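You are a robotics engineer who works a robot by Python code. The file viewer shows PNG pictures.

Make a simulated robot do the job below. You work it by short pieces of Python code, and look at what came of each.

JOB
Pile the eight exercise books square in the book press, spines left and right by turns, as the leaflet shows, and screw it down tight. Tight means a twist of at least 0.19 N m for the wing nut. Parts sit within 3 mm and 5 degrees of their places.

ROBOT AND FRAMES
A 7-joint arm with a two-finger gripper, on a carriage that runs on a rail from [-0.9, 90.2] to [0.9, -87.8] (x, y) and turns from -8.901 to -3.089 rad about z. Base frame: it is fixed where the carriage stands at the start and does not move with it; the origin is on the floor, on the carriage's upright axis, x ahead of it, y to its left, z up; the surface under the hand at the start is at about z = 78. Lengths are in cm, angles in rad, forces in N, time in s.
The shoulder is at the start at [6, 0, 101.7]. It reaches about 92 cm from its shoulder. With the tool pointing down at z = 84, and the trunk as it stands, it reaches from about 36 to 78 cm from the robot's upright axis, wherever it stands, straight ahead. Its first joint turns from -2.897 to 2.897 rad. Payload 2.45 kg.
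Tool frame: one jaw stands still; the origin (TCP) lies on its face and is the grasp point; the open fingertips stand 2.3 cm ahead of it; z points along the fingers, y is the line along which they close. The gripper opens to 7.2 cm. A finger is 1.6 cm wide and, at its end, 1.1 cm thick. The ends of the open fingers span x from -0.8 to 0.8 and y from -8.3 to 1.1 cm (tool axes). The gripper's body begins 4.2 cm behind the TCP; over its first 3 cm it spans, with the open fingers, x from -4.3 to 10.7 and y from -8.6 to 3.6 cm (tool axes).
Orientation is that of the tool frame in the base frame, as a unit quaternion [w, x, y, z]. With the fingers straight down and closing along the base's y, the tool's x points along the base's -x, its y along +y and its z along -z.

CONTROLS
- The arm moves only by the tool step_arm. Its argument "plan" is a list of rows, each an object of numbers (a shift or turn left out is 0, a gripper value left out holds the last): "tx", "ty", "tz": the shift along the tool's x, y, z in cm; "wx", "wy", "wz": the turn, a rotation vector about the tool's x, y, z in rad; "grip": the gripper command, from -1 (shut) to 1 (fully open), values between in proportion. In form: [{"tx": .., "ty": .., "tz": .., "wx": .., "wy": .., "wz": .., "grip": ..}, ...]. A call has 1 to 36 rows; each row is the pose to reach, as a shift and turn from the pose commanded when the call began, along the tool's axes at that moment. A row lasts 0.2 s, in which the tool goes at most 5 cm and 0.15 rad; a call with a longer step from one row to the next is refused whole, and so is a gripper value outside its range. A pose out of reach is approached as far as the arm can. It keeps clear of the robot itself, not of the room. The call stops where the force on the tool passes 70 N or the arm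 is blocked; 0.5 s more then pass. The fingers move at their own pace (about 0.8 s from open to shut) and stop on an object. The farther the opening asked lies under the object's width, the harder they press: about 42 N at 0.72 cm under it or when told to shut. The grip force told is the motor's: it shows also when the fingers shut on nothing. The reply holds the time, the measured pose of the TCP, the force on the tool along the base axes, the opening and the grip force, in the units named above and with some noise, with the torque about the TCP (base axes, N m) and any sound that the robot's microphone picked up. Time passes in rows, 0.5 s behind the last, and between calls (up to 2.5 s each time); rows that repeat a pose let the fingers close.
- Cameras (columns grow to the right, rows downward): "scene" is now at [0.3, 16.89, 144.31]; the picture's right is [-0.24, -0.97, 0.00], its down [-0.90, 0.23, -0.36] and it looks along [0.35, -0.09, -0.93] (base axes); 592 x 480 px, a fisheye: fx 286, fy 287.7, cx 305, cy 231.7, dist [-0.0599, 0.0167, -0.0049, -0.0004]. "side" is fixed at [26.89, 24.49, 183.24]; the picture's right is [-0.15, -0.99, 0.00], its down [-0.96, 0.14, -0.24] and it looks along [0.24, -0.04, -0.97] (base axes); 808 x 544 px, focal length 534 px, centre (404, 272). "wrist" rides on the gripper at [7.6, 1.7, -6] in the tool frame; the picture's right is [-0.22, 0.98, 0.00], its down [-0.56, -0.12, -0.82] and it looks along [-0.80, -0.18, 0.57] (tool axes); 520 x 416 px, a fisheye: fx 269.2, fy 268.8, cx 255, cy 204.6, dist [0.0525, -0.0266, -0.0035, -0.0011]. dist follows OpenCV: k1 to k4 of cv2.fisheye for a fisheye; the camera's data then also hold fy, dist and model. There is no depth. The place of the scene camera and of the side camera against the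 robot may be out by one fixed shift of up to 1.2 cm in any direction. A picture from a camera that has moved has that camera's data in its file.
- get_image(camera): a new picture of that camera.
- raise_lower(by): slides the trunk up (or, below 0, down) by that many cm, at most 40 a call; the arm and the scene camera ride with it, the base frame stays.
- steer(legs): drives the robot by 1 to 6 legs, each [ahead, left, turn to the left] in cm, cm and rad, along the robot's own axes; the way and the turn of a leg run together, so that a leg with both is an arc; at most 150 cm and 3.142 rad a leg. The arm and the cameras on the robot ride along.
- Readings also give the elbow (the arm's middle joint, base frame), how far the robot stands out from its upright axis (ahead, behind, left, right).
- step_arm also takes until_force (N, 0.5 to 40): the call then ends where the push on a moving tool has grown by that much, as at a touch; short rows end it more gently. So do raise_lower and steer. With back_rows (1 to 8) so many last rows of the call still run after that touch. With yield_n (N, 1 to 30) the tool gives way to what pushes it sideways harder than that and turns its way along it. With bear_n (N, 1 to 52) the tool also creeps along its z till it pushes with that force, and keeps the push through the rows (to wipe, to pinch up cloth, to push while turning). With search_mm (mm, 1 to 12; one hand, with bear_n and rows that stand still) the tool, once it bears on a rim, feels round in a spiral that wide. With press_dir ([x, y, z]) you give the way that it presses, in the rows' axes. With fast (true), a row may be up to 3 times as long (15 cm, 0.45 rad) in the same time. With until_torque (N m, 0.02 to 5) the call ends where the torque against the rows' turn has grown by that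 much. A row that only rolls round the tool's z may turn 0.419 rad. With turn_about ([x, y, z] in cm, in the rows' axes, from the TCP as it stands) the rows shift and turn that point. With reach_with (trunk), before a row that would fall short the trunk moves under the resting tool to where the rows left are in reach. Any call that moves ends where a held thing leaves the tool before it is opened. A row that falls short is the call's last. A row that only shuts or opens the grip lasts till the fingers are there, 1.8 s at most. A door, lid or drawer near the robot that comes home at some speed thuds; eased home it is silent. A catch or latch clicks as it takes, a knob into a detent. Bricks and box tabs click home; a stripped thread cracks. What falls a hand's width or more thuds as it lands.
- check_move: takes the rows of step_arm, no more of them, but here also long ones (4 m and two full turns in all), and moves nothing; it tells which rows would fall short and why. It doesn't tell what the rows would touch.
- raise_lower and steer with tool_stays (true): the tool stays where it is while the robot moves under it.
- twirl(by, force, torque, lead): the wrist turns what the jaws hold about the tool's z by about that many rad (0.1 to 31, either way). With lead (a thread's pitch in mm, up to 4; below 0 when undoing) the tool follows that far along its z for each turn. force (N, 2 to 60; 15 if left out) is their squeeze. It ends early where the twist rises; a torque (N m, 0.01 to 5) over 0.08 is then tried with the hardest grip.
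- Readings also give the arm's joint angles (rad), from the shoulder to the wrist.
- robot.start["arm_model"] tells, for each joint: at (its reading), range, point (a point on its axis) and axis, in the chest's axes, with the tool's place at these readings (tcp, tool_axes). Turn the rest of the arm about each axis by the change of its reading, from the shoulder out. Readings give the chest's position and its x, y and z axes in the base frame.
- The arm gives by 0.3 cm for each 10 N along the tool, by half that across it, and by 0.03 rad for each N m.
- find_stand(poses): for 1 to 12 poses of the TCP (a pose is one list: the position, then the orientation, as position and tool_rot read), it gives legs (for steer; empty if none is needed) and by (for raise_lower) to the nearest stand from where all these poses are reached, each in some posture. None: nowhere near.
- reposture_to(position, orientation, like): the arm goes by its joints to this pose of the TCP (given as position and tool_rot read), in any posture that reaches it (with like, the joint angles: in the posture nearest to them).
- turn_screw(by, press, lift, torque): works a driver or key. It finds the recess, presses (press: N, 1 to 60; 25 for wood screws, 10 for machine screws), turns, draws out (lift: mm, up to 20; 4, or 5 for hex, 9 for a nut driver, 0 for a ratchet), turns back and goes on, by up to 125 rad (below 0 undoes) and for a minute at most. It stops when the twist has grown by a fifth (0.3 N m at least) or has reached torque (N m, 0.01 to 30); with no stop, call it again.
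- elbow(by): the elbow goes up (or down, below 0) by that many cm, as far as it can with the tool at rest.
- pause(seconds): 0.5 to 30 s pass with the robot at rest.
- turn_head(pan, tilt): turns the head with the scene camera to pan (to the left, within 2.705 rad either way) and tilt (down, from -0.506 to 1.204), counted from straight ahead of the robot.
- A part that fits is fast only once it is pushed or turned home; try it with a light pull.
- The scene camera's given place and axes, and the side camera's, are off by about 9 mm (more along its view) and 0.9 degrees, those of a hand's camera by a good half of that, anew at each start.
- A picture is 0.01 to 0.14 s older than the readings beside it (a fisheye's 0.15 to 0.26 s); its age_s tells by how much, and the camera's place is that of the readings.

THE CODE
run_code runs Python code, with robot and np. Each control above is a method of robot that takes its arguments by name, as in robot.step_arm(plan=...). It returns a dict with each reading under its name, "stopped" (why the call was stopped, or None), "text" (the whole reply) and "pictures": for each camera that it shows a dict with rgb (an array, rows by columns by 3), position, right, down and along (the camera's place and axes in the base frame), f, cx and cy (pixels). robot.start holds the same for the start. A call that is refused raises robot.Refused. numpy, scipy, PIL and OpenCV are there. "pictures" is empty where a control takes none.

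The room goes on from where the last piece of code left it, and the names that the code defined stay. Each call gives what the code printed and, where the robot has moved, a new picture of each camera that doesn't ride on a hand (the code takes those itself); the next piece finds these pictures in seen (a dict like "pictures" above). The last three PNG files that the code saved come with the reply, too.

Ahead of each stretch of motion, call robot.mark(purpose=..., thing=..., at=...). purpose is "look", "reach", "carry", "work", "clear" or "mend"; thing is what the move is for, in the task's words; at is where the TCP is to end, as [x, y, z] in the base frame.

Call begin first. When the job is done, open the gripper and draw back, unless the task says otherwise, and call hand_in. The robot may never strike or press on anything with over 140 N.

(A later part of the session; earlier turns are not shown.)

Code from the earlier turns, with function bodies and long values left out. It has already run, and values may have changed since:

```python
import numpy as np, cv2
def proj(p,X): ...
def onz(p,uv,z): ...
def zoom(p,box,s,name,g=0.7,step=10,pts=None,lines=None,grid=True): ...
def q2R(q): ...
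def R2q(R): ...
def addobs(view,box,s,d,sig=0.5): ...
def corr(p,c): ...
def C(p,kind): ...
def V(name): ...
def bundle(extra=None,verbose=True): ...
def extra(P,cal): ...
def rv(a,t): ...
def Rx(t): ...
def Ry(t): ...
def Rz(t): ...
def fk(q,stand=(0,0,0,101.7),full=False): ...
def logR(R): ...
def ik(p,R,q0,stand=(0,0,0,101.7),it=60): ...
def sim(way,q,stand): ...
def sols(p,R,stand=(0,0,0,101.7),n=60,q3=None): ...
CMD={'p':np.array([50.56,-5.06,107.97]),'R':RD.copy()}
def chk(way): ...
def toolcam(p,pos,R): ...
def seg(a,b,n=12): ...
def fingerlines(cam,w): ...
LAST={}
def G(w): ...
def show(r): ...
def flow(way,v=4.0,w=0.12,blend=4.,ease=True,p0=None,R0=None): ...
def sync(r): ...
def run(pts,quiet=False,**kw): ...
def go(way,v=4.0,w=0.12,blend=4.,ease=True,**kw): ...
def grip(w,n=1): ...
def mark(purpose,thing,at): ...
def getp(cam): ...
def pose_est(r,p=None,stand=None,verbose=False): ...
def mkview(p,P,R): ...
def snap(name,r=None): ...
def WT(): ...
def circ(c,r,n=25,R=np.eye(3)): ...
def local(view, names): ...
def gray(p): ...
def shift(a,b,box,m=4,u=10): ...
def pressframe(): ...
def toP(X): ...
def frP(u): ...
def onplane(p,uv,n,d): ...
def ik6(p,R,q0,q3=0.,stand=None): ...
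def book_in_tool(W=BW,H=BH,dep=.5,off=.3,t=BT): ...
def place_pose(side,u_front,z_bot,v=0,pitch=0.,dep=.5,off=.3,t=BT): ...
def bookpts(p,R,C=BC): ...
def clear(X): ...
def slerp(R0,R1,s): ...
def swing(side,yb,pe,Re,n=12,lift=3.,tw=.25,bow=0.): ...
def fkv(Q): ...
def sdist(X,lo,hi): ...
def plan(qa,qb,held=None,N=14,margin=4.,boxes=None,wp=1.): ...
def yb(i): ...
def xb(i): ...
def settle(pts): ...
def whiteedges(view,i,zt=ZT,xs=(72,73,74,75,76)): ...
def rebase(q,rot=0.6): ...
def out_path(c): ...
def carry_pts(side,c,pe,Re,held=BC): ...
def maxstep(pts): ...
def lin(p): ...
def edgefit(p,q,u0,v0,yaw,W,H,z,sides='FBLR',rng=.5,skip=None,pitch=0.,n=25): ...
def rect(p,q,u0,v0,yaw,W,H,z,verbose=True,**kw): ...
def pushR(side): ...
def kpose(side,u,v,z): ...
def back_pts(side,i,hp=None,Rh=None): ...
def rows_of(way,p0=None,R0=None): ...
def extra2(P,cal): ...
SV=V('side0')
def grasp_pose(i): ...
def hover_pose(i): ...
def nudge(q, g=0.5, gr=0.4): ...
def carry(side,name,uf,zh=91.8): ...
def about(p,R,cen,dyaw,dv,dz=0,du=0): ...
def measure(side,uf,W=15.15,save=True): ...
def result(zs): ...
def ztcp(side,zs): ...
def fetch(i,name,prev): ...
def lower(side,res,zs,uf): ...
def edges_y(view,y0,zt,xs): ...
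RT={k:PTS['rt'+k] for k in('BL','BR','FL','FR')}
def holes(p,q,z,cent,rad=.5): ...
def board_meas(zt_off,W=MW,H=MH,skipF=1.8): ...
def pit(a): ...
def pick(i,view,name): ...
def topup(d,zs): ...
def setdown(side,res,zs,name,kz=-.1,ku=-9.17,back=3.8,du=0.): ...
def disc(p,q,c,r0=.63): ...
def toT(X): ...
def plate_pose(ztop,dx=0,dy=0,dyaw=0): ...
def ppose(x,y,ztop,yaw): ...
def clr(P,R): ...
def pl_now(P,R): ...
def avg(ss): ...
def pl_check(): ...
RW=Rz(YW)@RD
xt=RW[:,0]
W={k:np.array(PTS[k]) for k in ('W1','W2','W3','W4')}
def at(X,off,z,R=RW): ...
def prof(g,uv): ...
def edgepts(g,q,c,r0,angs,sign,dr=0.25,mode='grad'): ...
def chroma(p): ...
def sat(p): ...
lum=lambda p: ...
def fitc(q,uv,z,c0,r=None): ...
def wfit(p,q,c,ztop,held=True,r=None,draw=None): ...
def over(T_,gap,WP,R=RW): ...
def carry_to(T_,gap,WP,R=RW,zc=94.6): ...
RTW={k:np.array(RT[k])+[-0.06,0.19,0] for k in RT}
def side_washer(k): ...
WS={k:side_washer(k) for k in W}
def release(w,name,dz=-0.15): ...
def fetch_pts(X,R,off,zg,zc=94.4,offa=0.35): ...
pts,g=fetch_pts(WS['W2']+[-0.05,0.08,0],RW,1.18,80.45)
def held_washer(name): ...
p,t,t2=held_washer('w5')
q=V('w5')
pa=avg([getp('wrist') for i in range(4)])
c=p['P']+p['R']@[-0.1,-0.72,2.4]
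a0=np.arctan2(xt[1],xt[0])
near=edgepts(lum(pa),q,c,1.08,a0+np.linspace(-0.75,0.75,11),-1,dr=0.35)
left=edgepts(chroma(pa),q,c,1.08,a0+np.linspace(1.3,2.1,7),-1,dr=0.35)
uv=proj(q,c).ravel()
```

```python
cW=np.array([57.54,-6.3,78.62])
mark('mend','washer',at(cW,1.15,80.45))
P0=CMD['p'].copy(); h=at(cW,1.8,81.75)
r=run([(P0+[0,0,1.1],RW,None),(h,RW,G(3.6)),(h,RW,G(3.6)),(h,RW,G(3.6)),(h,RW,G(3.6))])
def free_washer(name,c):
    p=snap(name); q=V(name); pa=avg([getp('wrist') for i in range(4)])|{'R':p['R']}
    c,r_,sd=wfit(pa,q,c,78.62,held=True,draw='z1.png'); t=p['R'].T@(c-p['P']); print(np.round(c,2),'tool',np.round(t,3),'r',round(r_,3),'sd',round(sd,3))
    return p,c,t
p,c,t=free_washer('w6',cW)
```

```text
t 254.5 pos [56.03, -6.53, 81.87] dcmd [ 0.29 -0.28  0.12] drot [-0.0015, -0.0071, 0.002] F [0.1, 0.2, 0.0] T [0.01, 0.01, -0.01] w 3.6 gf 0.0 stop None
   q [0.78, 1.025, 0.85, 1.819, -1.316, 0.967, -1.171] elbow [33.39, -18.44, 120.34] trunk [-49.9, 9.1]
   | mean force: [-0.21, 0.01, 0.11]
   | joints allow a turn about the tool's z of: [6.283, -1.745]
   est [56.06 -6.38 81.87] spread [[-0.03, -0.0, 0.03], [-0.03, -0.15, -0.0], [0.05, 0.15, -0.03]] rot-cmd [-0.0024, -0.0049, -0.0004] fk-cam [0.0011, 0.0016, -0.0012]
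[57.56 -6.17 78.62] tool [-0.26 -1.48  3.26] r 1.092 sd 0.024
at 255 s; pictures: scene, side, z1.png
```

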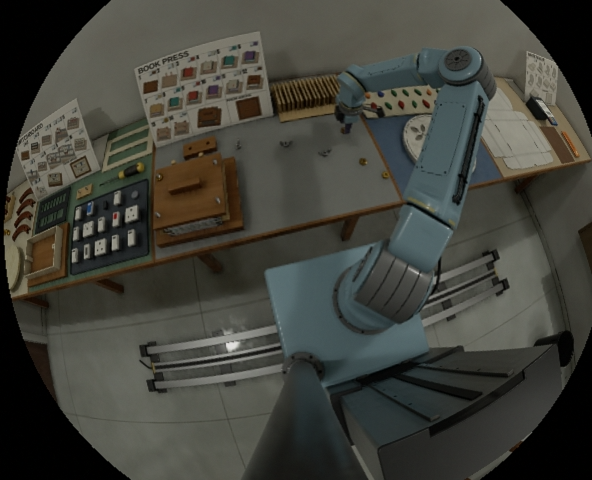

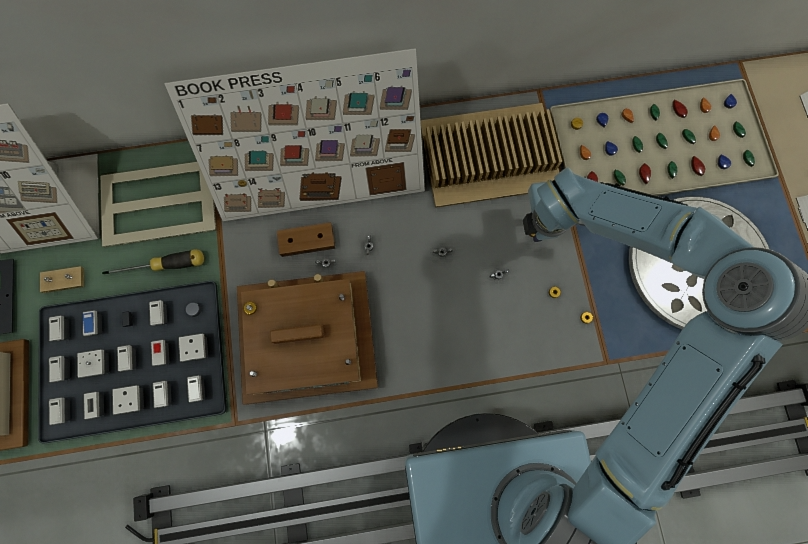

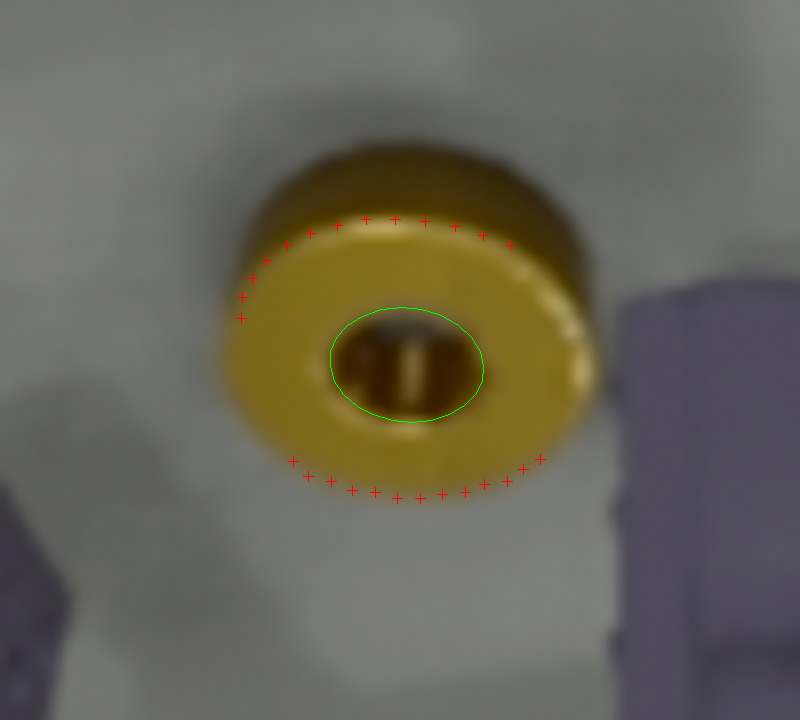

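```python
def grasp_from(p,t,yg,zg,xg=0.0,R=RW,close=-1.0):
    P0=CMD['p'].copy(); dx=(t[0]-xg)*R[:,0]*0.8; dy=(t[1]+yg)*R[:,1]; dz=zg-p['P'][2]; n=max(1,int(np.ceil(abs(dz)/1.3)))
    keep=min(0.,t[1]+yg+0.42)*R[:,1] if t[1]+yg<-0.42 else max(0.,t[1]+yg+0.35)*R[:,1]
    pts=[(P0+dx+keep+[0,0,(dz+0.15)*(i+1)/n],R,None) for i in range(n)]
    g=P0+dx+dy*0.9+[0,0,dz]
    return pts+[(g,R,None)]+[(g,R,close)]*4
pts=grasp_from(p,t,1.15,80.47,xg=-0.05)
for q_ in pts: print(np.round(q_[0],2),q_[2])
r=run(pts)
p,t,t2=held_washer('w7')
```

```text
[55.73 -6.08 81.12] None
[55.73 -6.08 80.5 ] None
[56.04 -6.09 80.35] None
[56.04 -6.09 80.35] -1.0
[56.04 -6.09 80.35] -1.0
[56.04 -6.09 80.35] -1.0
[56.04 -6.09 80.35] -1.0
t 256.7 pos [56.38, -6.07, 80.38] dcmd [0.34 0.02 0.03] drot [-0.0015, -0.0042, 0.002] F [-0.3, 0.0, -0.3] T [-0.03, -0.02, 0.0] w 2.07 gf 42.0 stop None
   q [0.759, 1.051, 0.829, 1.806, -1.33, 0.948, -1.15] elbow [34.34, -18.37, 119.47] trunk [-49.9, 9.1]
   | mean force: [-0.2, 0.12, -0.2]
   | joints allow a turn about the tool's z of: [6.283, -1.745]
   est [56.4  -6.09 80.4 ] spread [[-0.03, 0.01, 0.06], [-0.02, 0.02, -0.02], [0.05, -0.03, -0.05]] rot-cmd [-0.0014, -0.0047, -0.0013] fk-cam [0.0002, 0.0017, 0.0002]
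by height [ 0.04 -1.08  1.78] r 1.099 sd 0.016
by size   [ 0.08 -1.07  1.73]
at 257 s; pictures: scene, side, z1.png
```

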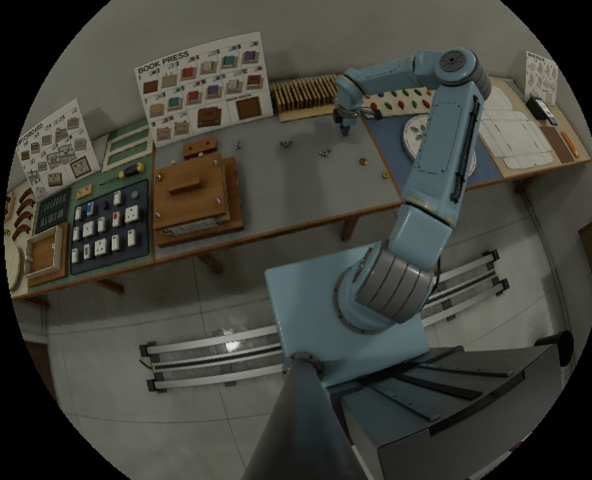

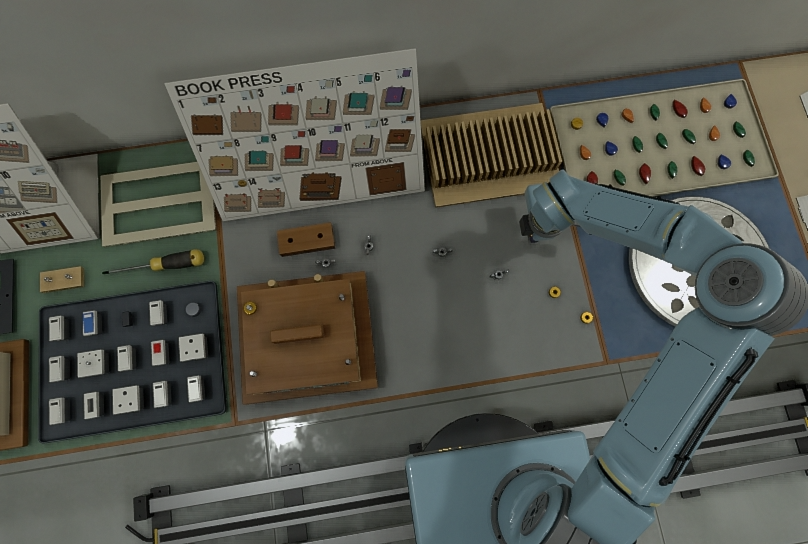

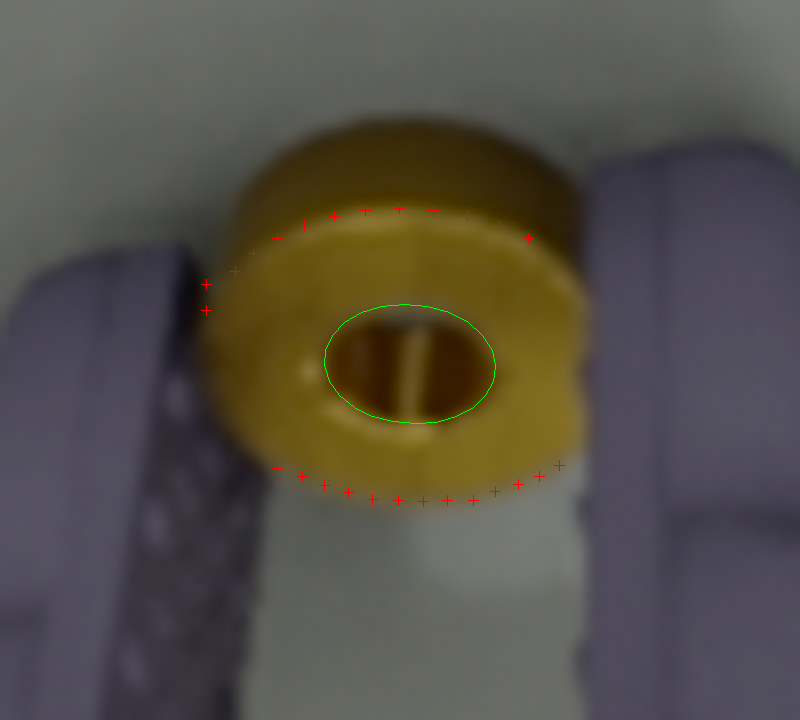

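```python
def rod_meas(name,T_,zb=87.45,rb=0.5,zs=(87.9,88.1,88.3),draw='z1.png',p=None,sig=chroma):
    if p is None: p=snap(name); pa=avg([getp('wrist') for i in range(5)])
    else: pa=p
    q=V(name); cam=np.array(q['position']); c=np.r_[np.array(T_)[:2],zb]; g=sig(pa)
    for it in range(3):
        a0=np.arctan2(cam[1]-c[1],cam[0]-c[0])
        arc=edgepts(g,q,c,rb,a0+np.linspace(-1.45,1.45,17),1,dr=0.3 if it==0 else 0.18)
        x,sd=fitc(q,arc,zb,c,rb); c[:2]=x[:2]
    sides=[];lat=[]
    for z in zs:
        e=edgepts(g,q,np.r_[c[:2],z],0.4,[a0-np.pi/2,a0+np.pi/2],1,dr=0.2); sides+=list(e)
        P_=np.array([onz(q,u,z).ravel() for u in e]); n=np.array([-np.sin(a0),np.cos(a0)]); lat.append([(P_[:,:2].mean(0)-c[:2])@n,np.linalg.norm(P_[0]-P_[1])])
    t=p['R'].T@(c-p['P']); print('hole',np.round(c,2),'tool',np.round(t,2),'sd',round(sd,3),'rod lateral/dia',np.round(lat,2).tolist(),'n in tool',np.round(p['R'].T@np.r_[n,0],2))
    uv=proj(q,c).ravel(); zoom(pa,(int(uv[0])-28,int(uv[1])-20,int(uv[0])+28,int(uv[1])+36),16,draw,g=0.8,pts=np.r_[arc,sides],lines=[proj(q,circ(c,rb))],grid=False)
    return p,c,t
WP=np.array([0.02,-1.07,2.46])
pts=carry_to(RTW['BR'],0.65,WP,zc=94.2)
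for q_ in pts: print(np.round(q_[0],2))
mark('carry','washer',over(RTW['BR'],-1.7,WP))
r=run(pts)
p,c,t=rod_meas('w8',RTW['BR'])
```

```text
[56.03 -6.02 81.33]
[55.8  -5.05 83.62]
[55.08 -2.03 85.48]
[54.09  2.12 86.73]
[53.11  6.27 87.97]
[52.12 10.42 89.22]
[51.13 14.57 90.47]
[50.15 18.72 91.71]
[49.16 22.86 92.96]
[48.19 26.92 93.9 ]
[47.35 30.47 94.09]
[46.86 32.52 93.48]
[46.69 33.26 92.67]
[46.63 33.5  92.36]
[46.63 33.5  92.36]
t 260.0 pos [46.83, 33.32, 92.23] dcmd [ 0.2  -0.18 -0.13] drot [-0.0015, -0.0071, 0.002] F [-0.3, 0.2, 0.0] T [0.01, -0.04, -0.02] w 2.07 gf 41.5 stop None
   q [0.054, 0.862, 1.021, 1.847, -1.213, 1.148, -0.483] elbow [37.84, 6.11, 126.46] trunk [-49.9, 9.1]
   | joints allow a turn about the tool's z of: [6.283, -2.443]
   est [46.81 33.38 92.23] spread [[-0.04, 0.03, -0.02], [0.02, -0.06, 0.0], [0.02, 0.03, 0.02]] rot-cmd [-0.0028, -0.0029, 0.0005] fk-cam [0.0008, -0.0006, 0.0002]
hole [47.61 33.35 87.45] tool [-0.01 -0.8   4.78] sd 0.018 rod lateral/dia [[-0.02, 0.82], [0.01, 0.82], [-0.02, 0.75]] n in tool [ 0.32 -0.95  0.  ]
at 260 s; pictures: scene, side, z1.png
```

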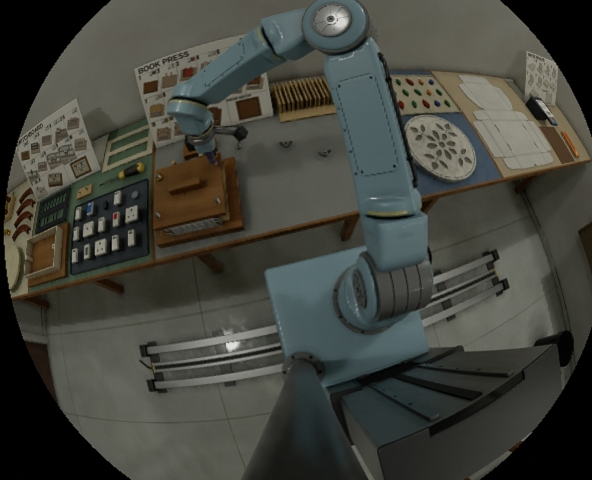

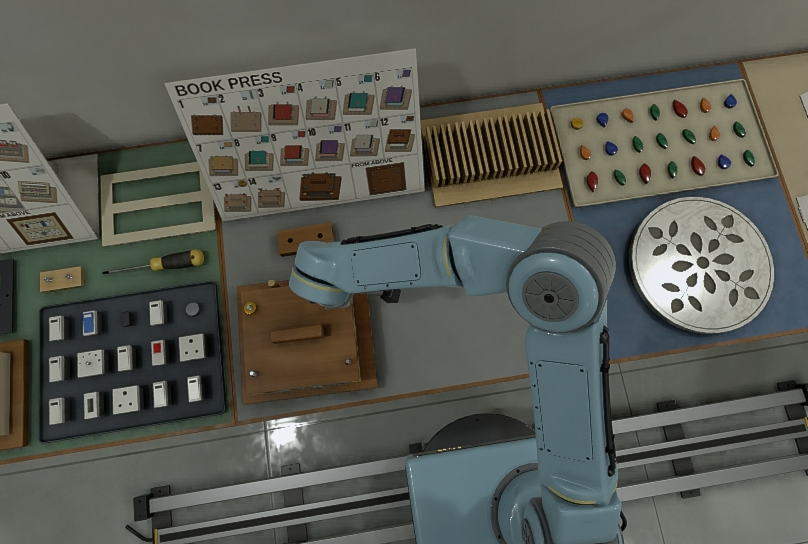

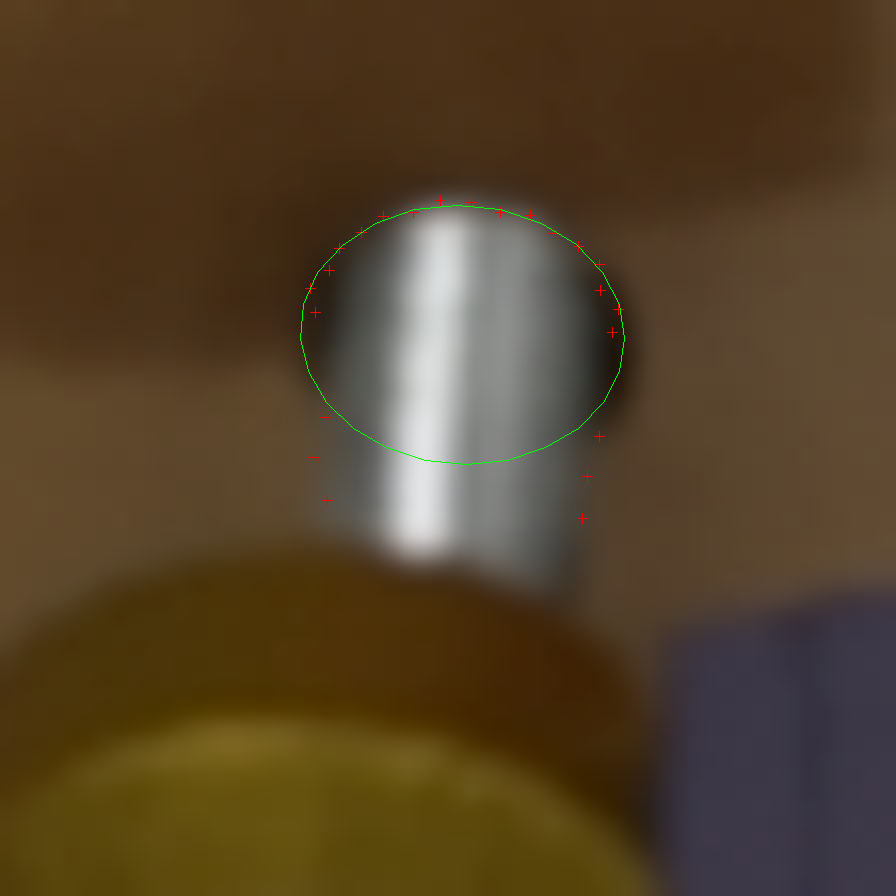

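```python
def slide_on(p,t,WP,zend=89.8,gain=0.75,F=6):
    d=np.array([t[0]+0.03-WP[0],t[1]+0.01-WP[1],0])*gain; R0=CMD['R']; P0=CMD['p']+R0@d; D=p['P'][2]-zend
    ds=[0.05,0.15]+list(np.arange(0.4,D-0.35,0.4))+[D-0.2,D]
    r=run([(P0-[0,0,x],R0,None) for x in ds],until_force=F); CMD['R']=R0; return r
r=slide_on(p,t,WP,zend=89.95)
p=snap('w9'); zoom(p,(170,70,300,230),6,'z1.png',grid=False)
```

```text
t 261.9 pos [46.56, 33.42, 90.21] dcmd [ 0.14 -0.09  0.13] drot [-0.0015, -0.0042, 0.002] F [0.4, -0.5, -0.2] T [-0.01, 0.01, -0.01] w 2.07 gf 41.7 stop None
   q [0.037, 0.888, 0.99, 1.864, -1.237, 1.1, -0.436] elbow [38.92, 7.05, 125.32] trunk [-49.9, 9.1]
   | joints allow a turn about the tool's z of: [6.283, -2.618]
   est [46.6  33.43 90.16] spread [[0.04, 0.02, -0.0], [-0.04, -0.01, 0.05], [0.0, -0.0, -0.05]] rot-cmd [-0.0014, -0.004, -0.0016] fk-cam [0.0014, -0.0024, 0.0021]
at 262 s; pictures: scene, side, z1.png
```

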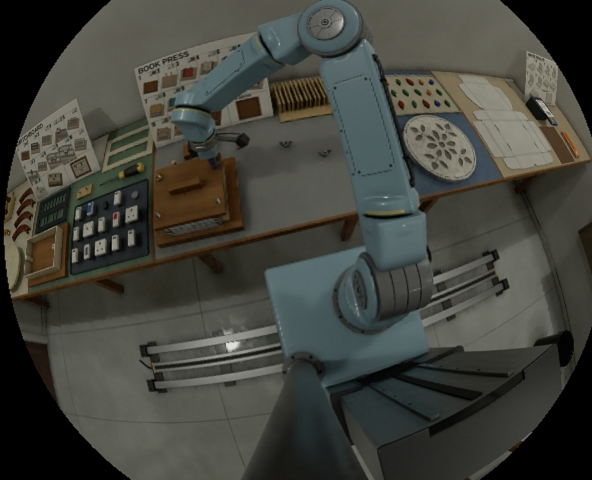

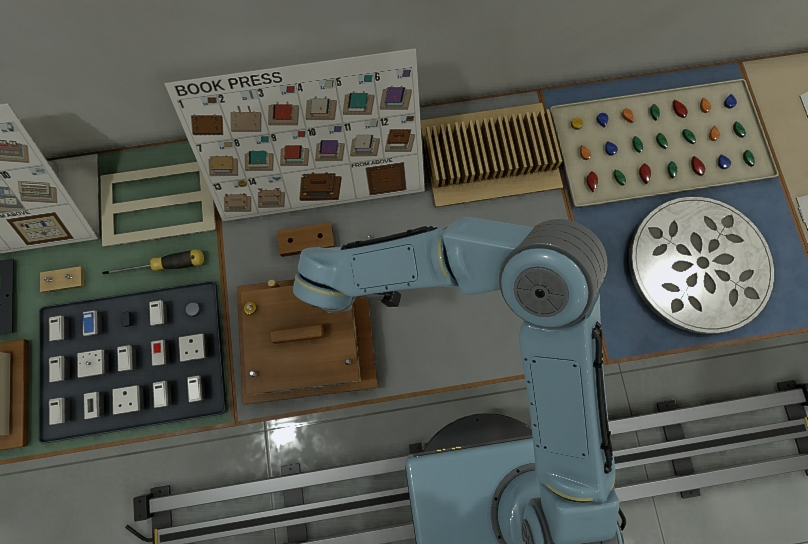

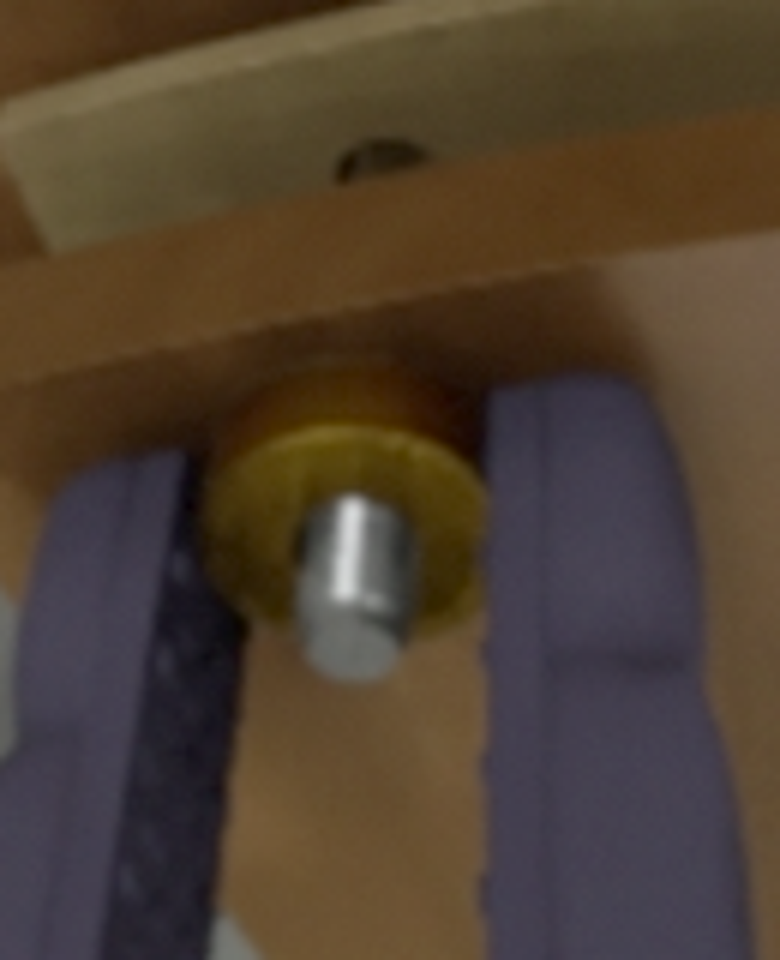

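```python
def hover_pts(X,R,off,zh,zc=94.4,grip=None):
    P0=CMD['p'].copy(); a=at(X,off,zh,R); d=a-P0; d[2]=0; L=np.linalg.norm(d); d/=L
    s1=float(np.clip((P0[1]-28.5)/max(-d[1],1e-3),0,L-6)); m=P0+d*s1; m[2]=zc
    way=[(np.r_[P0[:2],zc-0.3],slerp(CMD['R'],R,0.03),grip,3.0)]
    if s1>7: way.append((m,slerp(CMD['R'],R,min(1,s1/L*1.3)),None,4.6))
    way+=[(a-d*1.6+[0,0,4.0],R,None,4.6),(a,R,None,1.8)]
    return settle(flow(way,v=4.6,w=0.13,blend=3.5))
release(3.6,'washer',dz=-0.25)
cW=WS['W3']+[-0.08,0.08,0.05]
pts=hover_pts(cW+[-0.2,0,0],RW,1.6,81.9)
print(np.round([q_[0] for q_ in pts],1).tolist())
mark('reach','washer',at(cW,1.15,80.45))
r=run(pts)
p,c,t=free_washer('w10',cW)
```

```text
[[46.1, 33.5, 90.9], [46.0, 33.0, 92.8], [45.8, 30.5, 93.4], [45.5, 26.3, 92.6], [45.1, 22.0, 91.7], [44.8, 17.7, 90.8], [44.4, 13.4, 90.0], [44.1, 9.2, 89.1], [43.7, 4.9, 88.2], [43.4, 0.6, 87.3], [43.0, -3.6, 86.4], [42.8, -6.2, 85.2], [42.7, -7.1, 83.6], [42.7, -7.6, 82.4], [42.7, -7.8, 81.9], [42.7, -7.8, 81.9]]
t 266.2 pos [42.91, -7.97, 81.97] dcmd [ 0.23 -0.19  0.07] drot [0.0013, -0.0071, -0.0009] F [0.4, 0.4, 0.2] T [-0.03, 0.0, 0.02] w 3.57 gf 0.0 stop None
   q [0.965, 0.874, 0.822, 2.25, -1.468, 0.728, -0.876] elbow [26.86, -20.69, 125.69] trunk [-49.9, 9.1]
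   | joints allow a turn about the tool's z of: [6.283, -2.094]
   est [42.9  -7.92 81.93] spread [[-0.0, -0.03, -0.01], [0.01, -0.05, 0.04], [-0.01, 0.08, -0.03]] rot-cmd [0.0, -0.0032, -0.0013] fk-cam [-0.002, 0.0006, -0.0007]
[44.37 -8.14 78.62] tool [ 0.18 -1.46  3.32] r 1.055 sd 0.022
at 266 s; pictures: scene, side, z1.png
```

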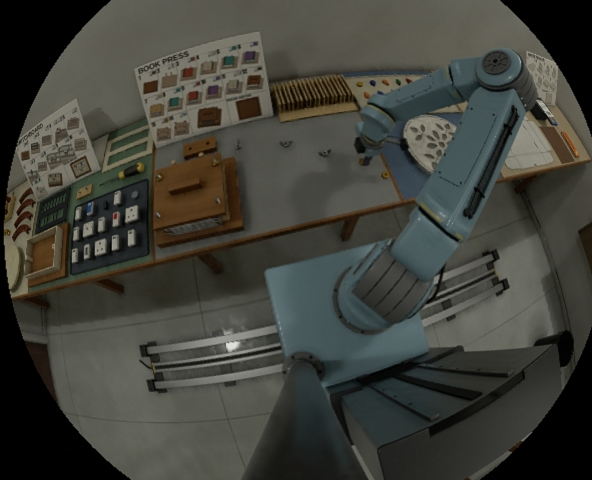

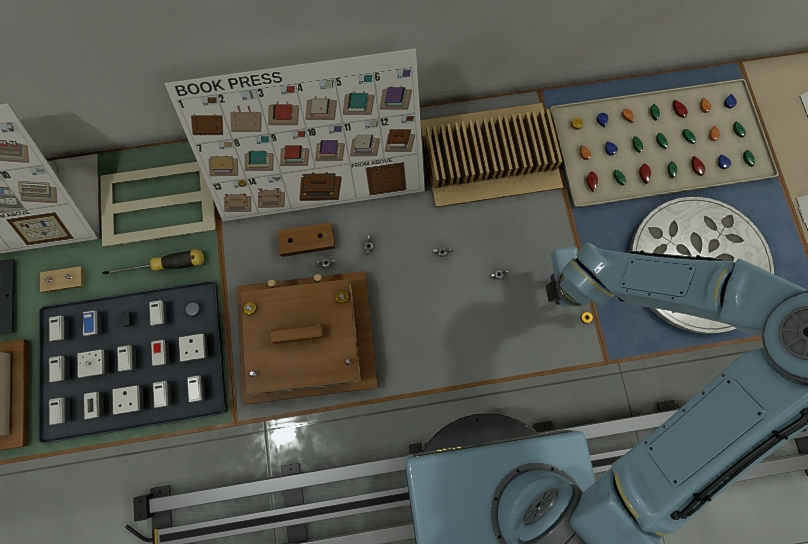

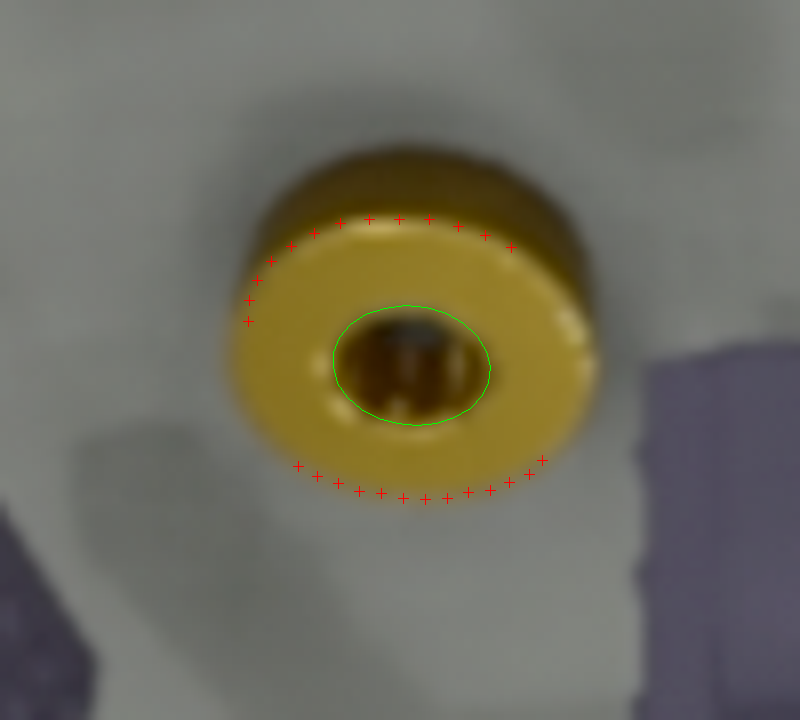

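```python
t_=np.array([0.0,-1.53,3.55])
pts=grasp_from(p,t_,1.15,80.27,xg=0.0)
print(np.round([q_[0] for q_ in pts],2).tolist())
r=run(pts)
p,t,t2=held_washer('w11')
```

```text
[[42.68, -7.78, 81.14], [42.68, -7.78, 80.39], [43.02, -7.79, 80.24], [43.02, -7.79, 80.24], [43.02, -7.79, 80.24], [43.02, -7.79, 80.24], [43.02, -7.79, 80.24]]
t 268.4 pos [43.17, -7.79, 80.36] dcmd [0.15 0.   0.12] drot [-0.0014, -0.0014, -0.0009] F [-2.4, 0.0, 3.4] T [0.05, 0.07, 0.01] w 2.02 gf 41.4 stop None
   q [0.934, 0.908, 0.787, 2.236, -1.51, 0.712, -0.836] elbow [28.05, -20.31, 124.36] trunk [-49.9, 9.1]
   | mean force: [-2.31, -0.15, 3.84]
   | joints allow a turn about the tool's z of: [6.283, -2.094]
   est [43.22 -7.82 80.38] spread [[0.04, 0.01, -0.05], [-0.05, 0.03, -0.02], [0.01, -0.05, 0.07]] rot-cmd [-0.0012, -0.0005, -0.0003] fk-cam [0.0008, -0.001, 0.0027]
by height [-0.22 -1.08  1.76] r 1.104 sd 0.009
by size   [-0.15 -1.05  1.69]
at 268 s; pictures: scene, side, z1.png
```

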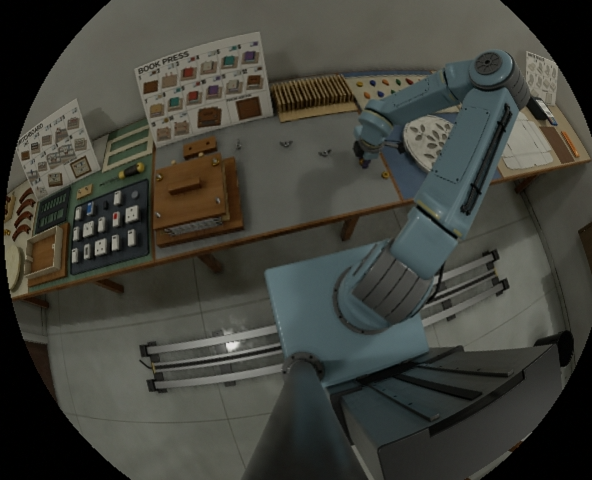

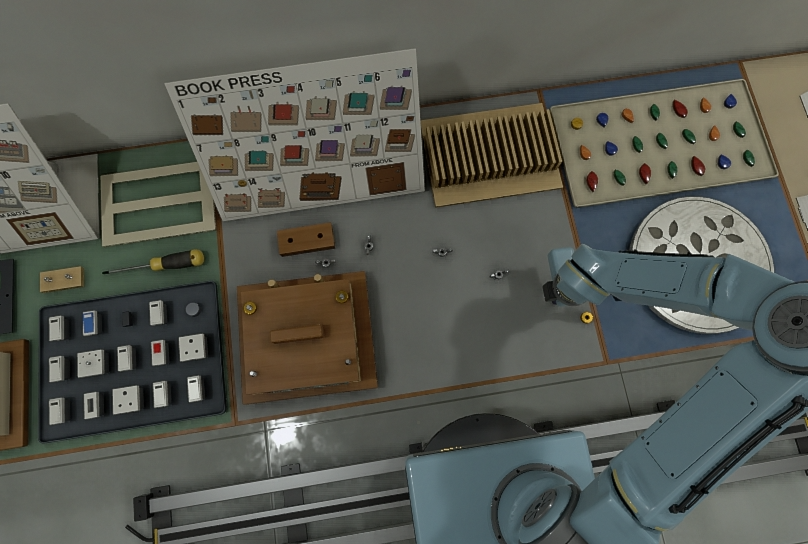

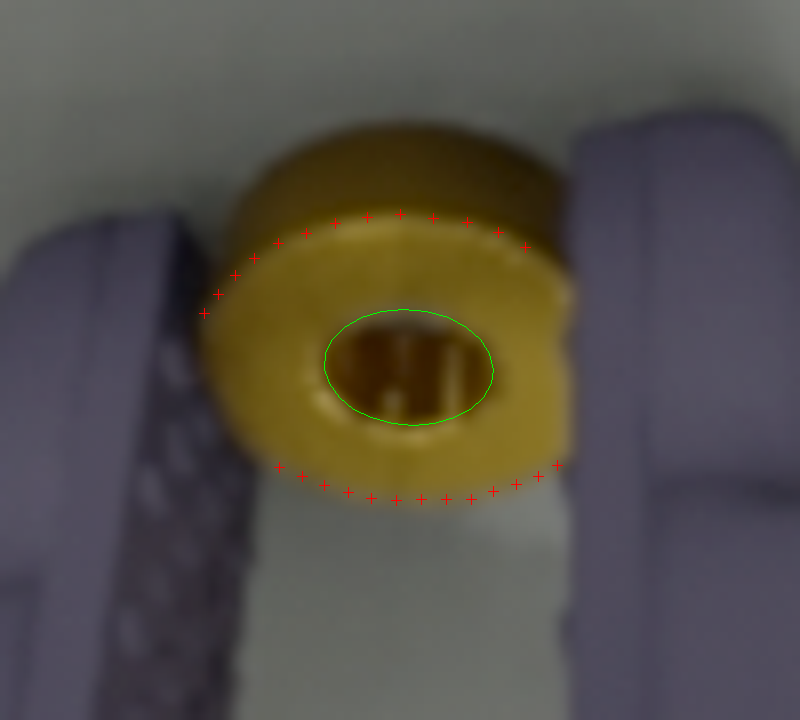

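```python
WP=np.array([-0.17,-1.06,2.37])
T_=RTW['FL']
pts=carry_to(T_+[-0.17,0.08,0],0.65,WP,zc=94.2)
mark('carry','washer',over(T_,-1.7,WP))
r=run(pts)
p,c,t=rod_meas('w12',T_)
```

```text
t 272.3 pos [35.41, 50.19, 92.39] dcmd [ 0.12 -0.06  0.12] drot [-0.0015, -0.0042, -0.0009] F [0.1, 0.3, 0.2] T [0.0, 0.01, -0.02] w 2.02 gf 41.6 stop None
   q [-0.398, 0.918, 0.99, 1.676, -1.218, 1.237, -0.204] elbow [35.57, 20.79, 124.59] trunk [-49.9, 9.1]
   | joints allow a turn about the tool's z of: [5.76, -2.793]
   est [35.46 50.23 92.37] spread [[-0.04, 0.05, 0.08], [-0.05, -0.04, 0.02], [0.09, -0.0, -0.1]] rot-cmd [-0.0028, -0.0044, -0.0013] fk-cam [0.0024, 0.0007, 0.0016]
hole [36.55 50.3  87.45] tool [-0.11 -1.07  4.93] sd 0.037 rod lateral/dia [[0.0, 0.8], [0.01, 0.77], [0.02, 0.78]] n in tool [ 0.34 -0.94  0.01]
at 272 s; pictures: scene, side, z1.png
```

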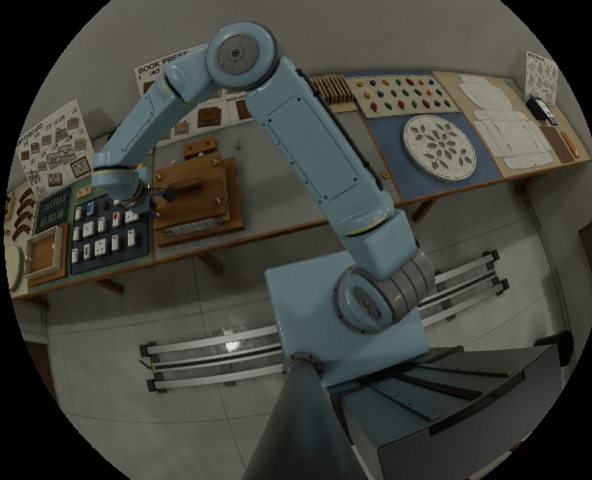

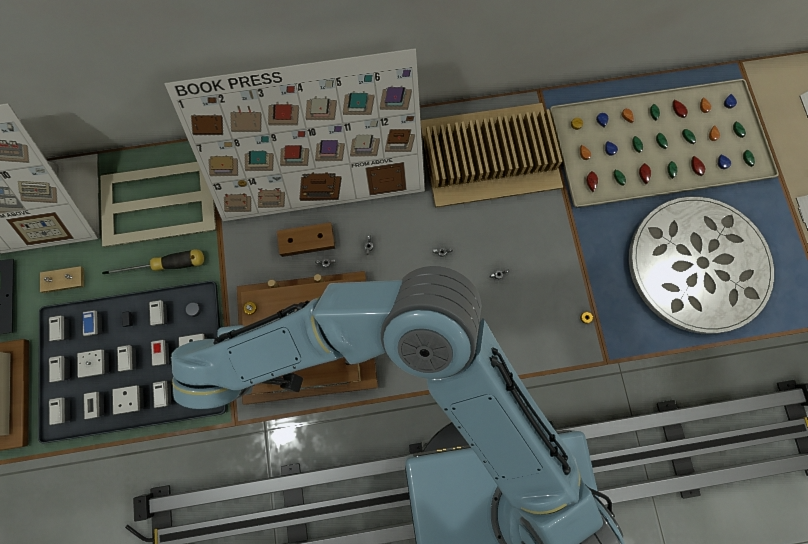

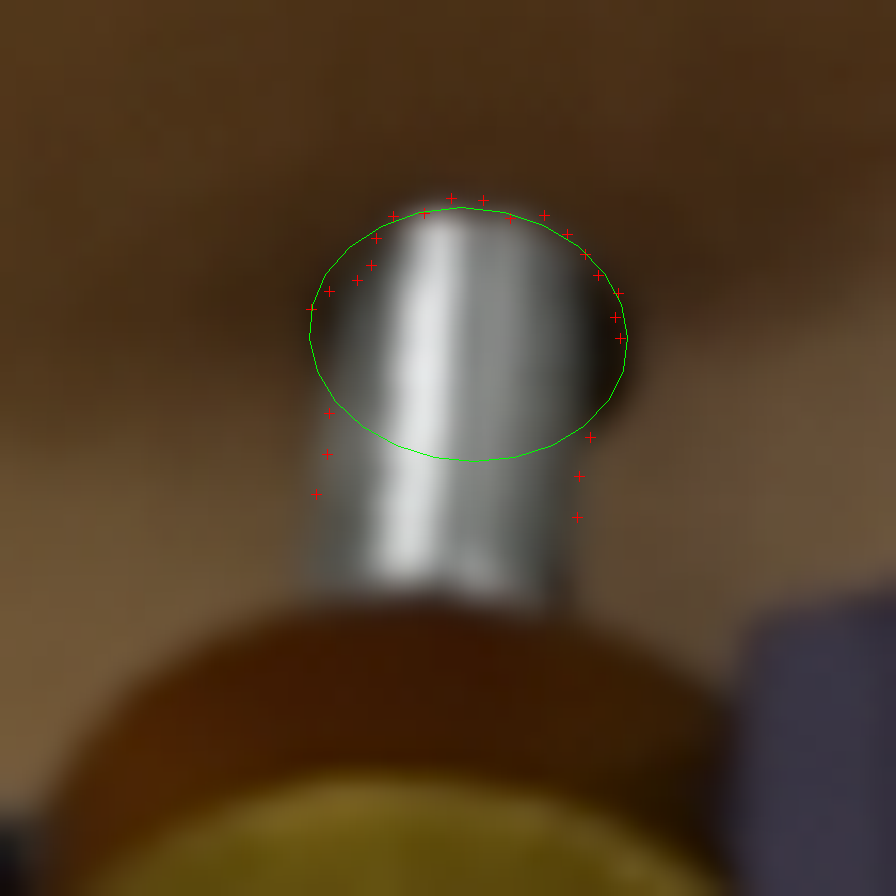

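```python
r=slide_on(p,t+[0,-0.02,0],WP,zend=89.9)
p=snap('w13'); zoom(p,(170,70,300,230),5,'z1.png',grid=False)
```

```text
t 274.4 pos [35.41, 50.14, 89.88] dcmd [ 0.11 -0.04  0.08] drot [-0.0015, -0.0042, -0.0037] F [-0.3, 0.5, 4.5] T [-0.03, 0.01, -0.01] w 2.02 gf 41.8 stop None
   q [-0.401, 0.962, 0.977, 1.691, -1.258, 1.199, -0.155] elbow [36.25, 21.26, 122.97] trunk [-49.9, 9.1]
   | joints allow a turn about the tool's z of: [5.76, -2.793]
   est [35.48 50.17 89.9 ] spread [[0.06, 0.02, -0.02], [-0.07, -0.03, -0.02], [0.01, 0.02, 0.04]] rot-cmd [-0.003, -0.0033, -0.0024] fk-cam [0.0022, -0.0006, -0.0027]
at 274 s; pictures: scene, side, z1.png
```

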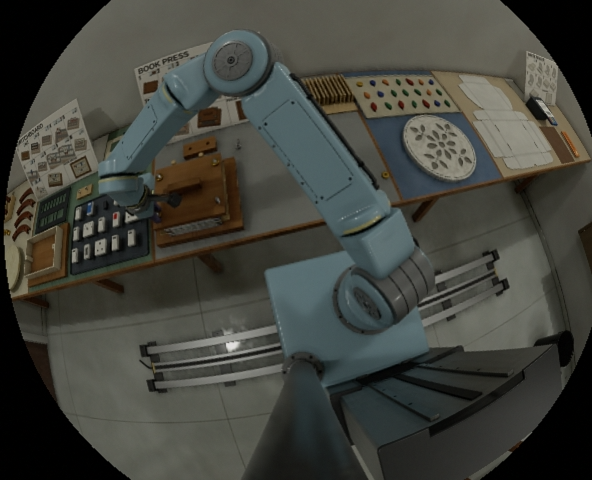

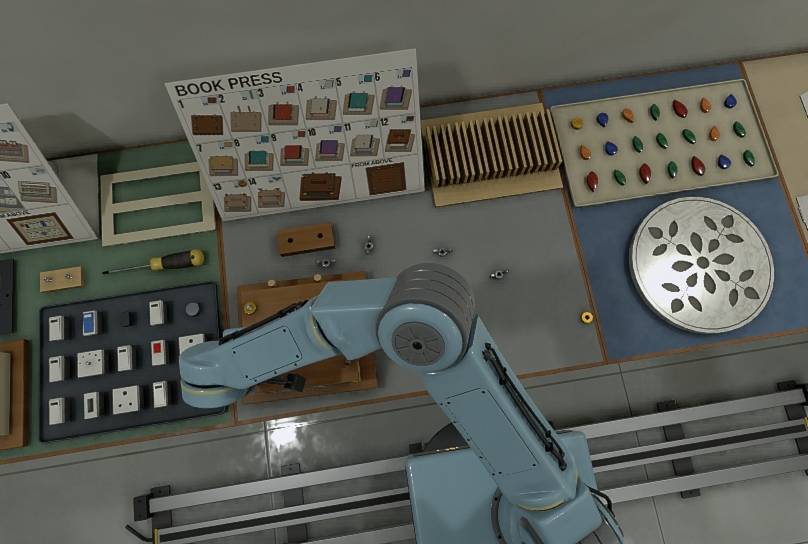

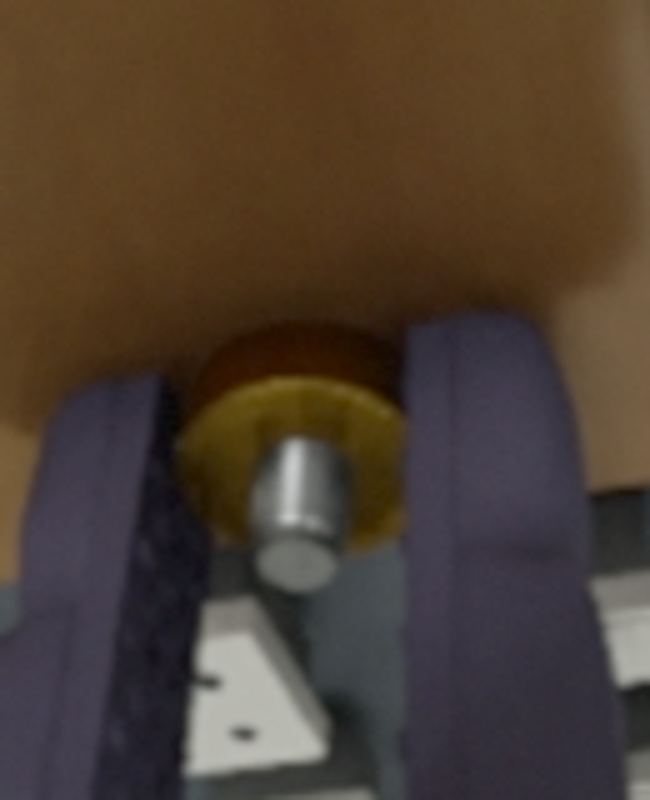

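```python
release(3.6,'washer',dz=0.05)
cW=WS['W4']+[-0.12,0.0,0.05]
pts=hover_pts(cW+[-0.2,0.1,0],RW,1.6,81.9)
print(np.round([q_[0] for q_ in pts],1).tolist()); print(robot.check_move(plan=rows_of(pts))['text'])
mark('reach','washer',at(cW,1.15,80.45))
r=run(pts)
p,c,t=free_washer('w14',cW)
```

```text
[[35.0, 50.2, 90.6], [35.0, 49.8, 92.7], [35.0, 47.4, 94.0], [35.2, 43.2, 94.2], [35.3, 38.8, 94.3], [35.4, 34.4, 94.3], [35.5, 30.0, 94.3], [35.7, 25.6, 93.8], [35.8, 21.3, 92.9], [35.9, 17.0, 92.0], [36.0, 12.7, 91.0], [36.1, 8.4, 90.1], [36.3, 4.1, 89.2], [36.4, -0.2, 88.3], [36.5, -4.5, 87.4], [36.6, -8.7, 86.4], [36.7, -11.3, 85.2], [36.7, -12.2, 83.6], [36.8, -12.8, 82.4], [36.8, -12.9, 81.9], [36.8, -12.9, 81.9]]
every row is in reach
t 280.3 pos [37.2, -12.9, 81.82] dcmd [ 0.44  0.04 -0.08] drot [-0.0015, -0.0042, -0.0009] F [-0.5, -0.1, -0.2] T [0.01, 0.01, 0.0] w 3.61 gf 0.1 stop None
   q [1.14, 0.833, 0.789, 2.353, -1.538, 0.654, -0.923] elbow [21.71, -22.74, 126.98] trunk [-49.9, 9.1]
   | joints allow a turn about the tool's z of: [6.283, -2.094]
   est [ 37.17 -12.85  81.83] spread [[0.04, 0.01, -0.01], [0.03, -0.05, -0.01], [-0.08, 0.03, 0.02]] rot-cmd [-0.0006, -0.0039, 0.0] fk-cam [0.0005, 0.0004, -0.0006]
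[ 38.49 -13.06  78.62] tool [ 0.16 -1.31  3.21] r 1.06 sd 0.02
at 280 s; pictures: scene, side, z1.png
```

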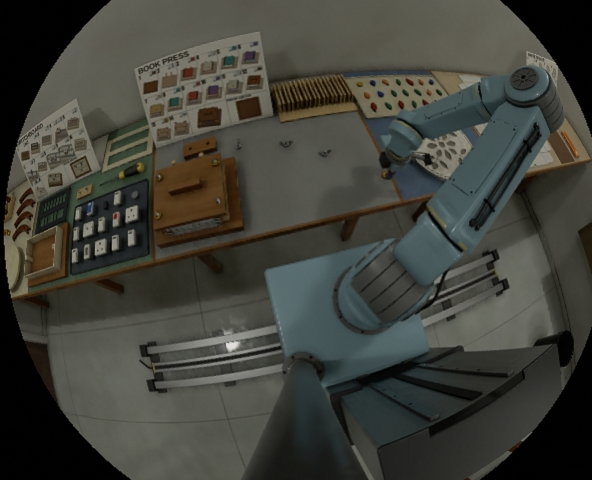

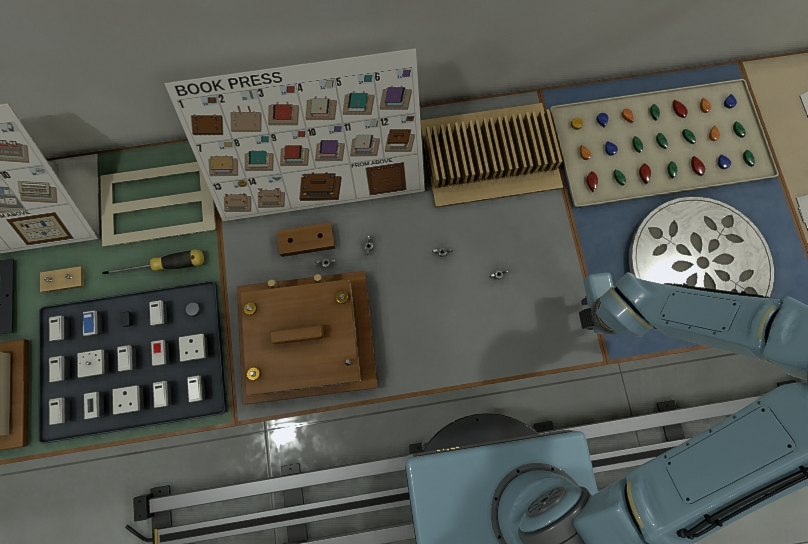

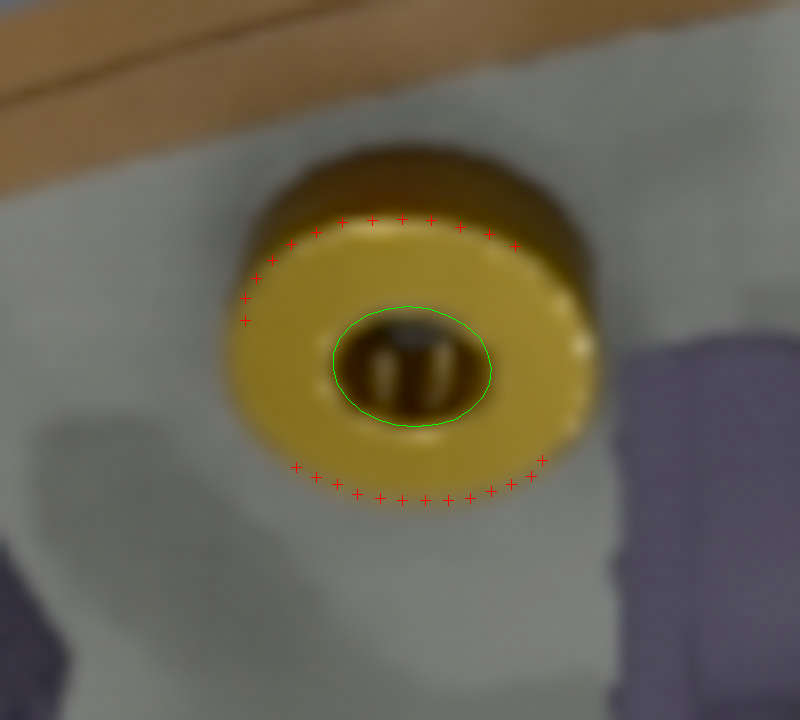

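```python
t_=np.array([0.05,-1.34,3.25])
pts=grasp_from(p,t_,1.15,80.45,xg=0.0)
print(np.round([q_[0] for q_ in pts],2).tolist())
r=run(pts)
p,t,t2=held_washer('w15')
```

```text
[[36.6, -12.98, 81.29], [36.6, -12.98, 80.67], [36.93, -12.98, 80.52], [36.93, -12.98, 80.52], [36.93, -12.98, 80.52], [36.93, -12.98, 80.52], [36.93, -12.98, 80.52]]
t 282.5 pos [37.24, -12.95, 80.6] dcmd [0.31 0.03 0.08] drot [-0.0015, -0.0042, -0.0037] F [0.0, 0.0, 0.3] T [0.02, 0.03, 0.01] w 1.92 gf 42.0 stop None
   q [1.117, 0.859, 0.757, 2.347, -1.588, 0.641, -0.874] elbow [22.76, -23.17, 126.27] trunk [-49.9, 9.1]
   | mean force: [0.03, 0.06, 0.09]
   | joints allow a turn about the tool's z of: [3.84, -2.094]
   est [ 37.3  -12.9   80.58] spread [[0.01, 0.0, 0.02], [-0.06, -0.05, 0.02], [0.05, 0.05, -0.04]] rot-cmd [-0.0003, -0.0021, -0.0024] fk-cam [-0.0014, -0.002, 0.0009]
by height [-0.07 -1.03  1.96] r 1.099 sd 0.015
by size   [-0.03 -1.01  1.91]
at 283 s; pictures: scene, side, z1.png
```

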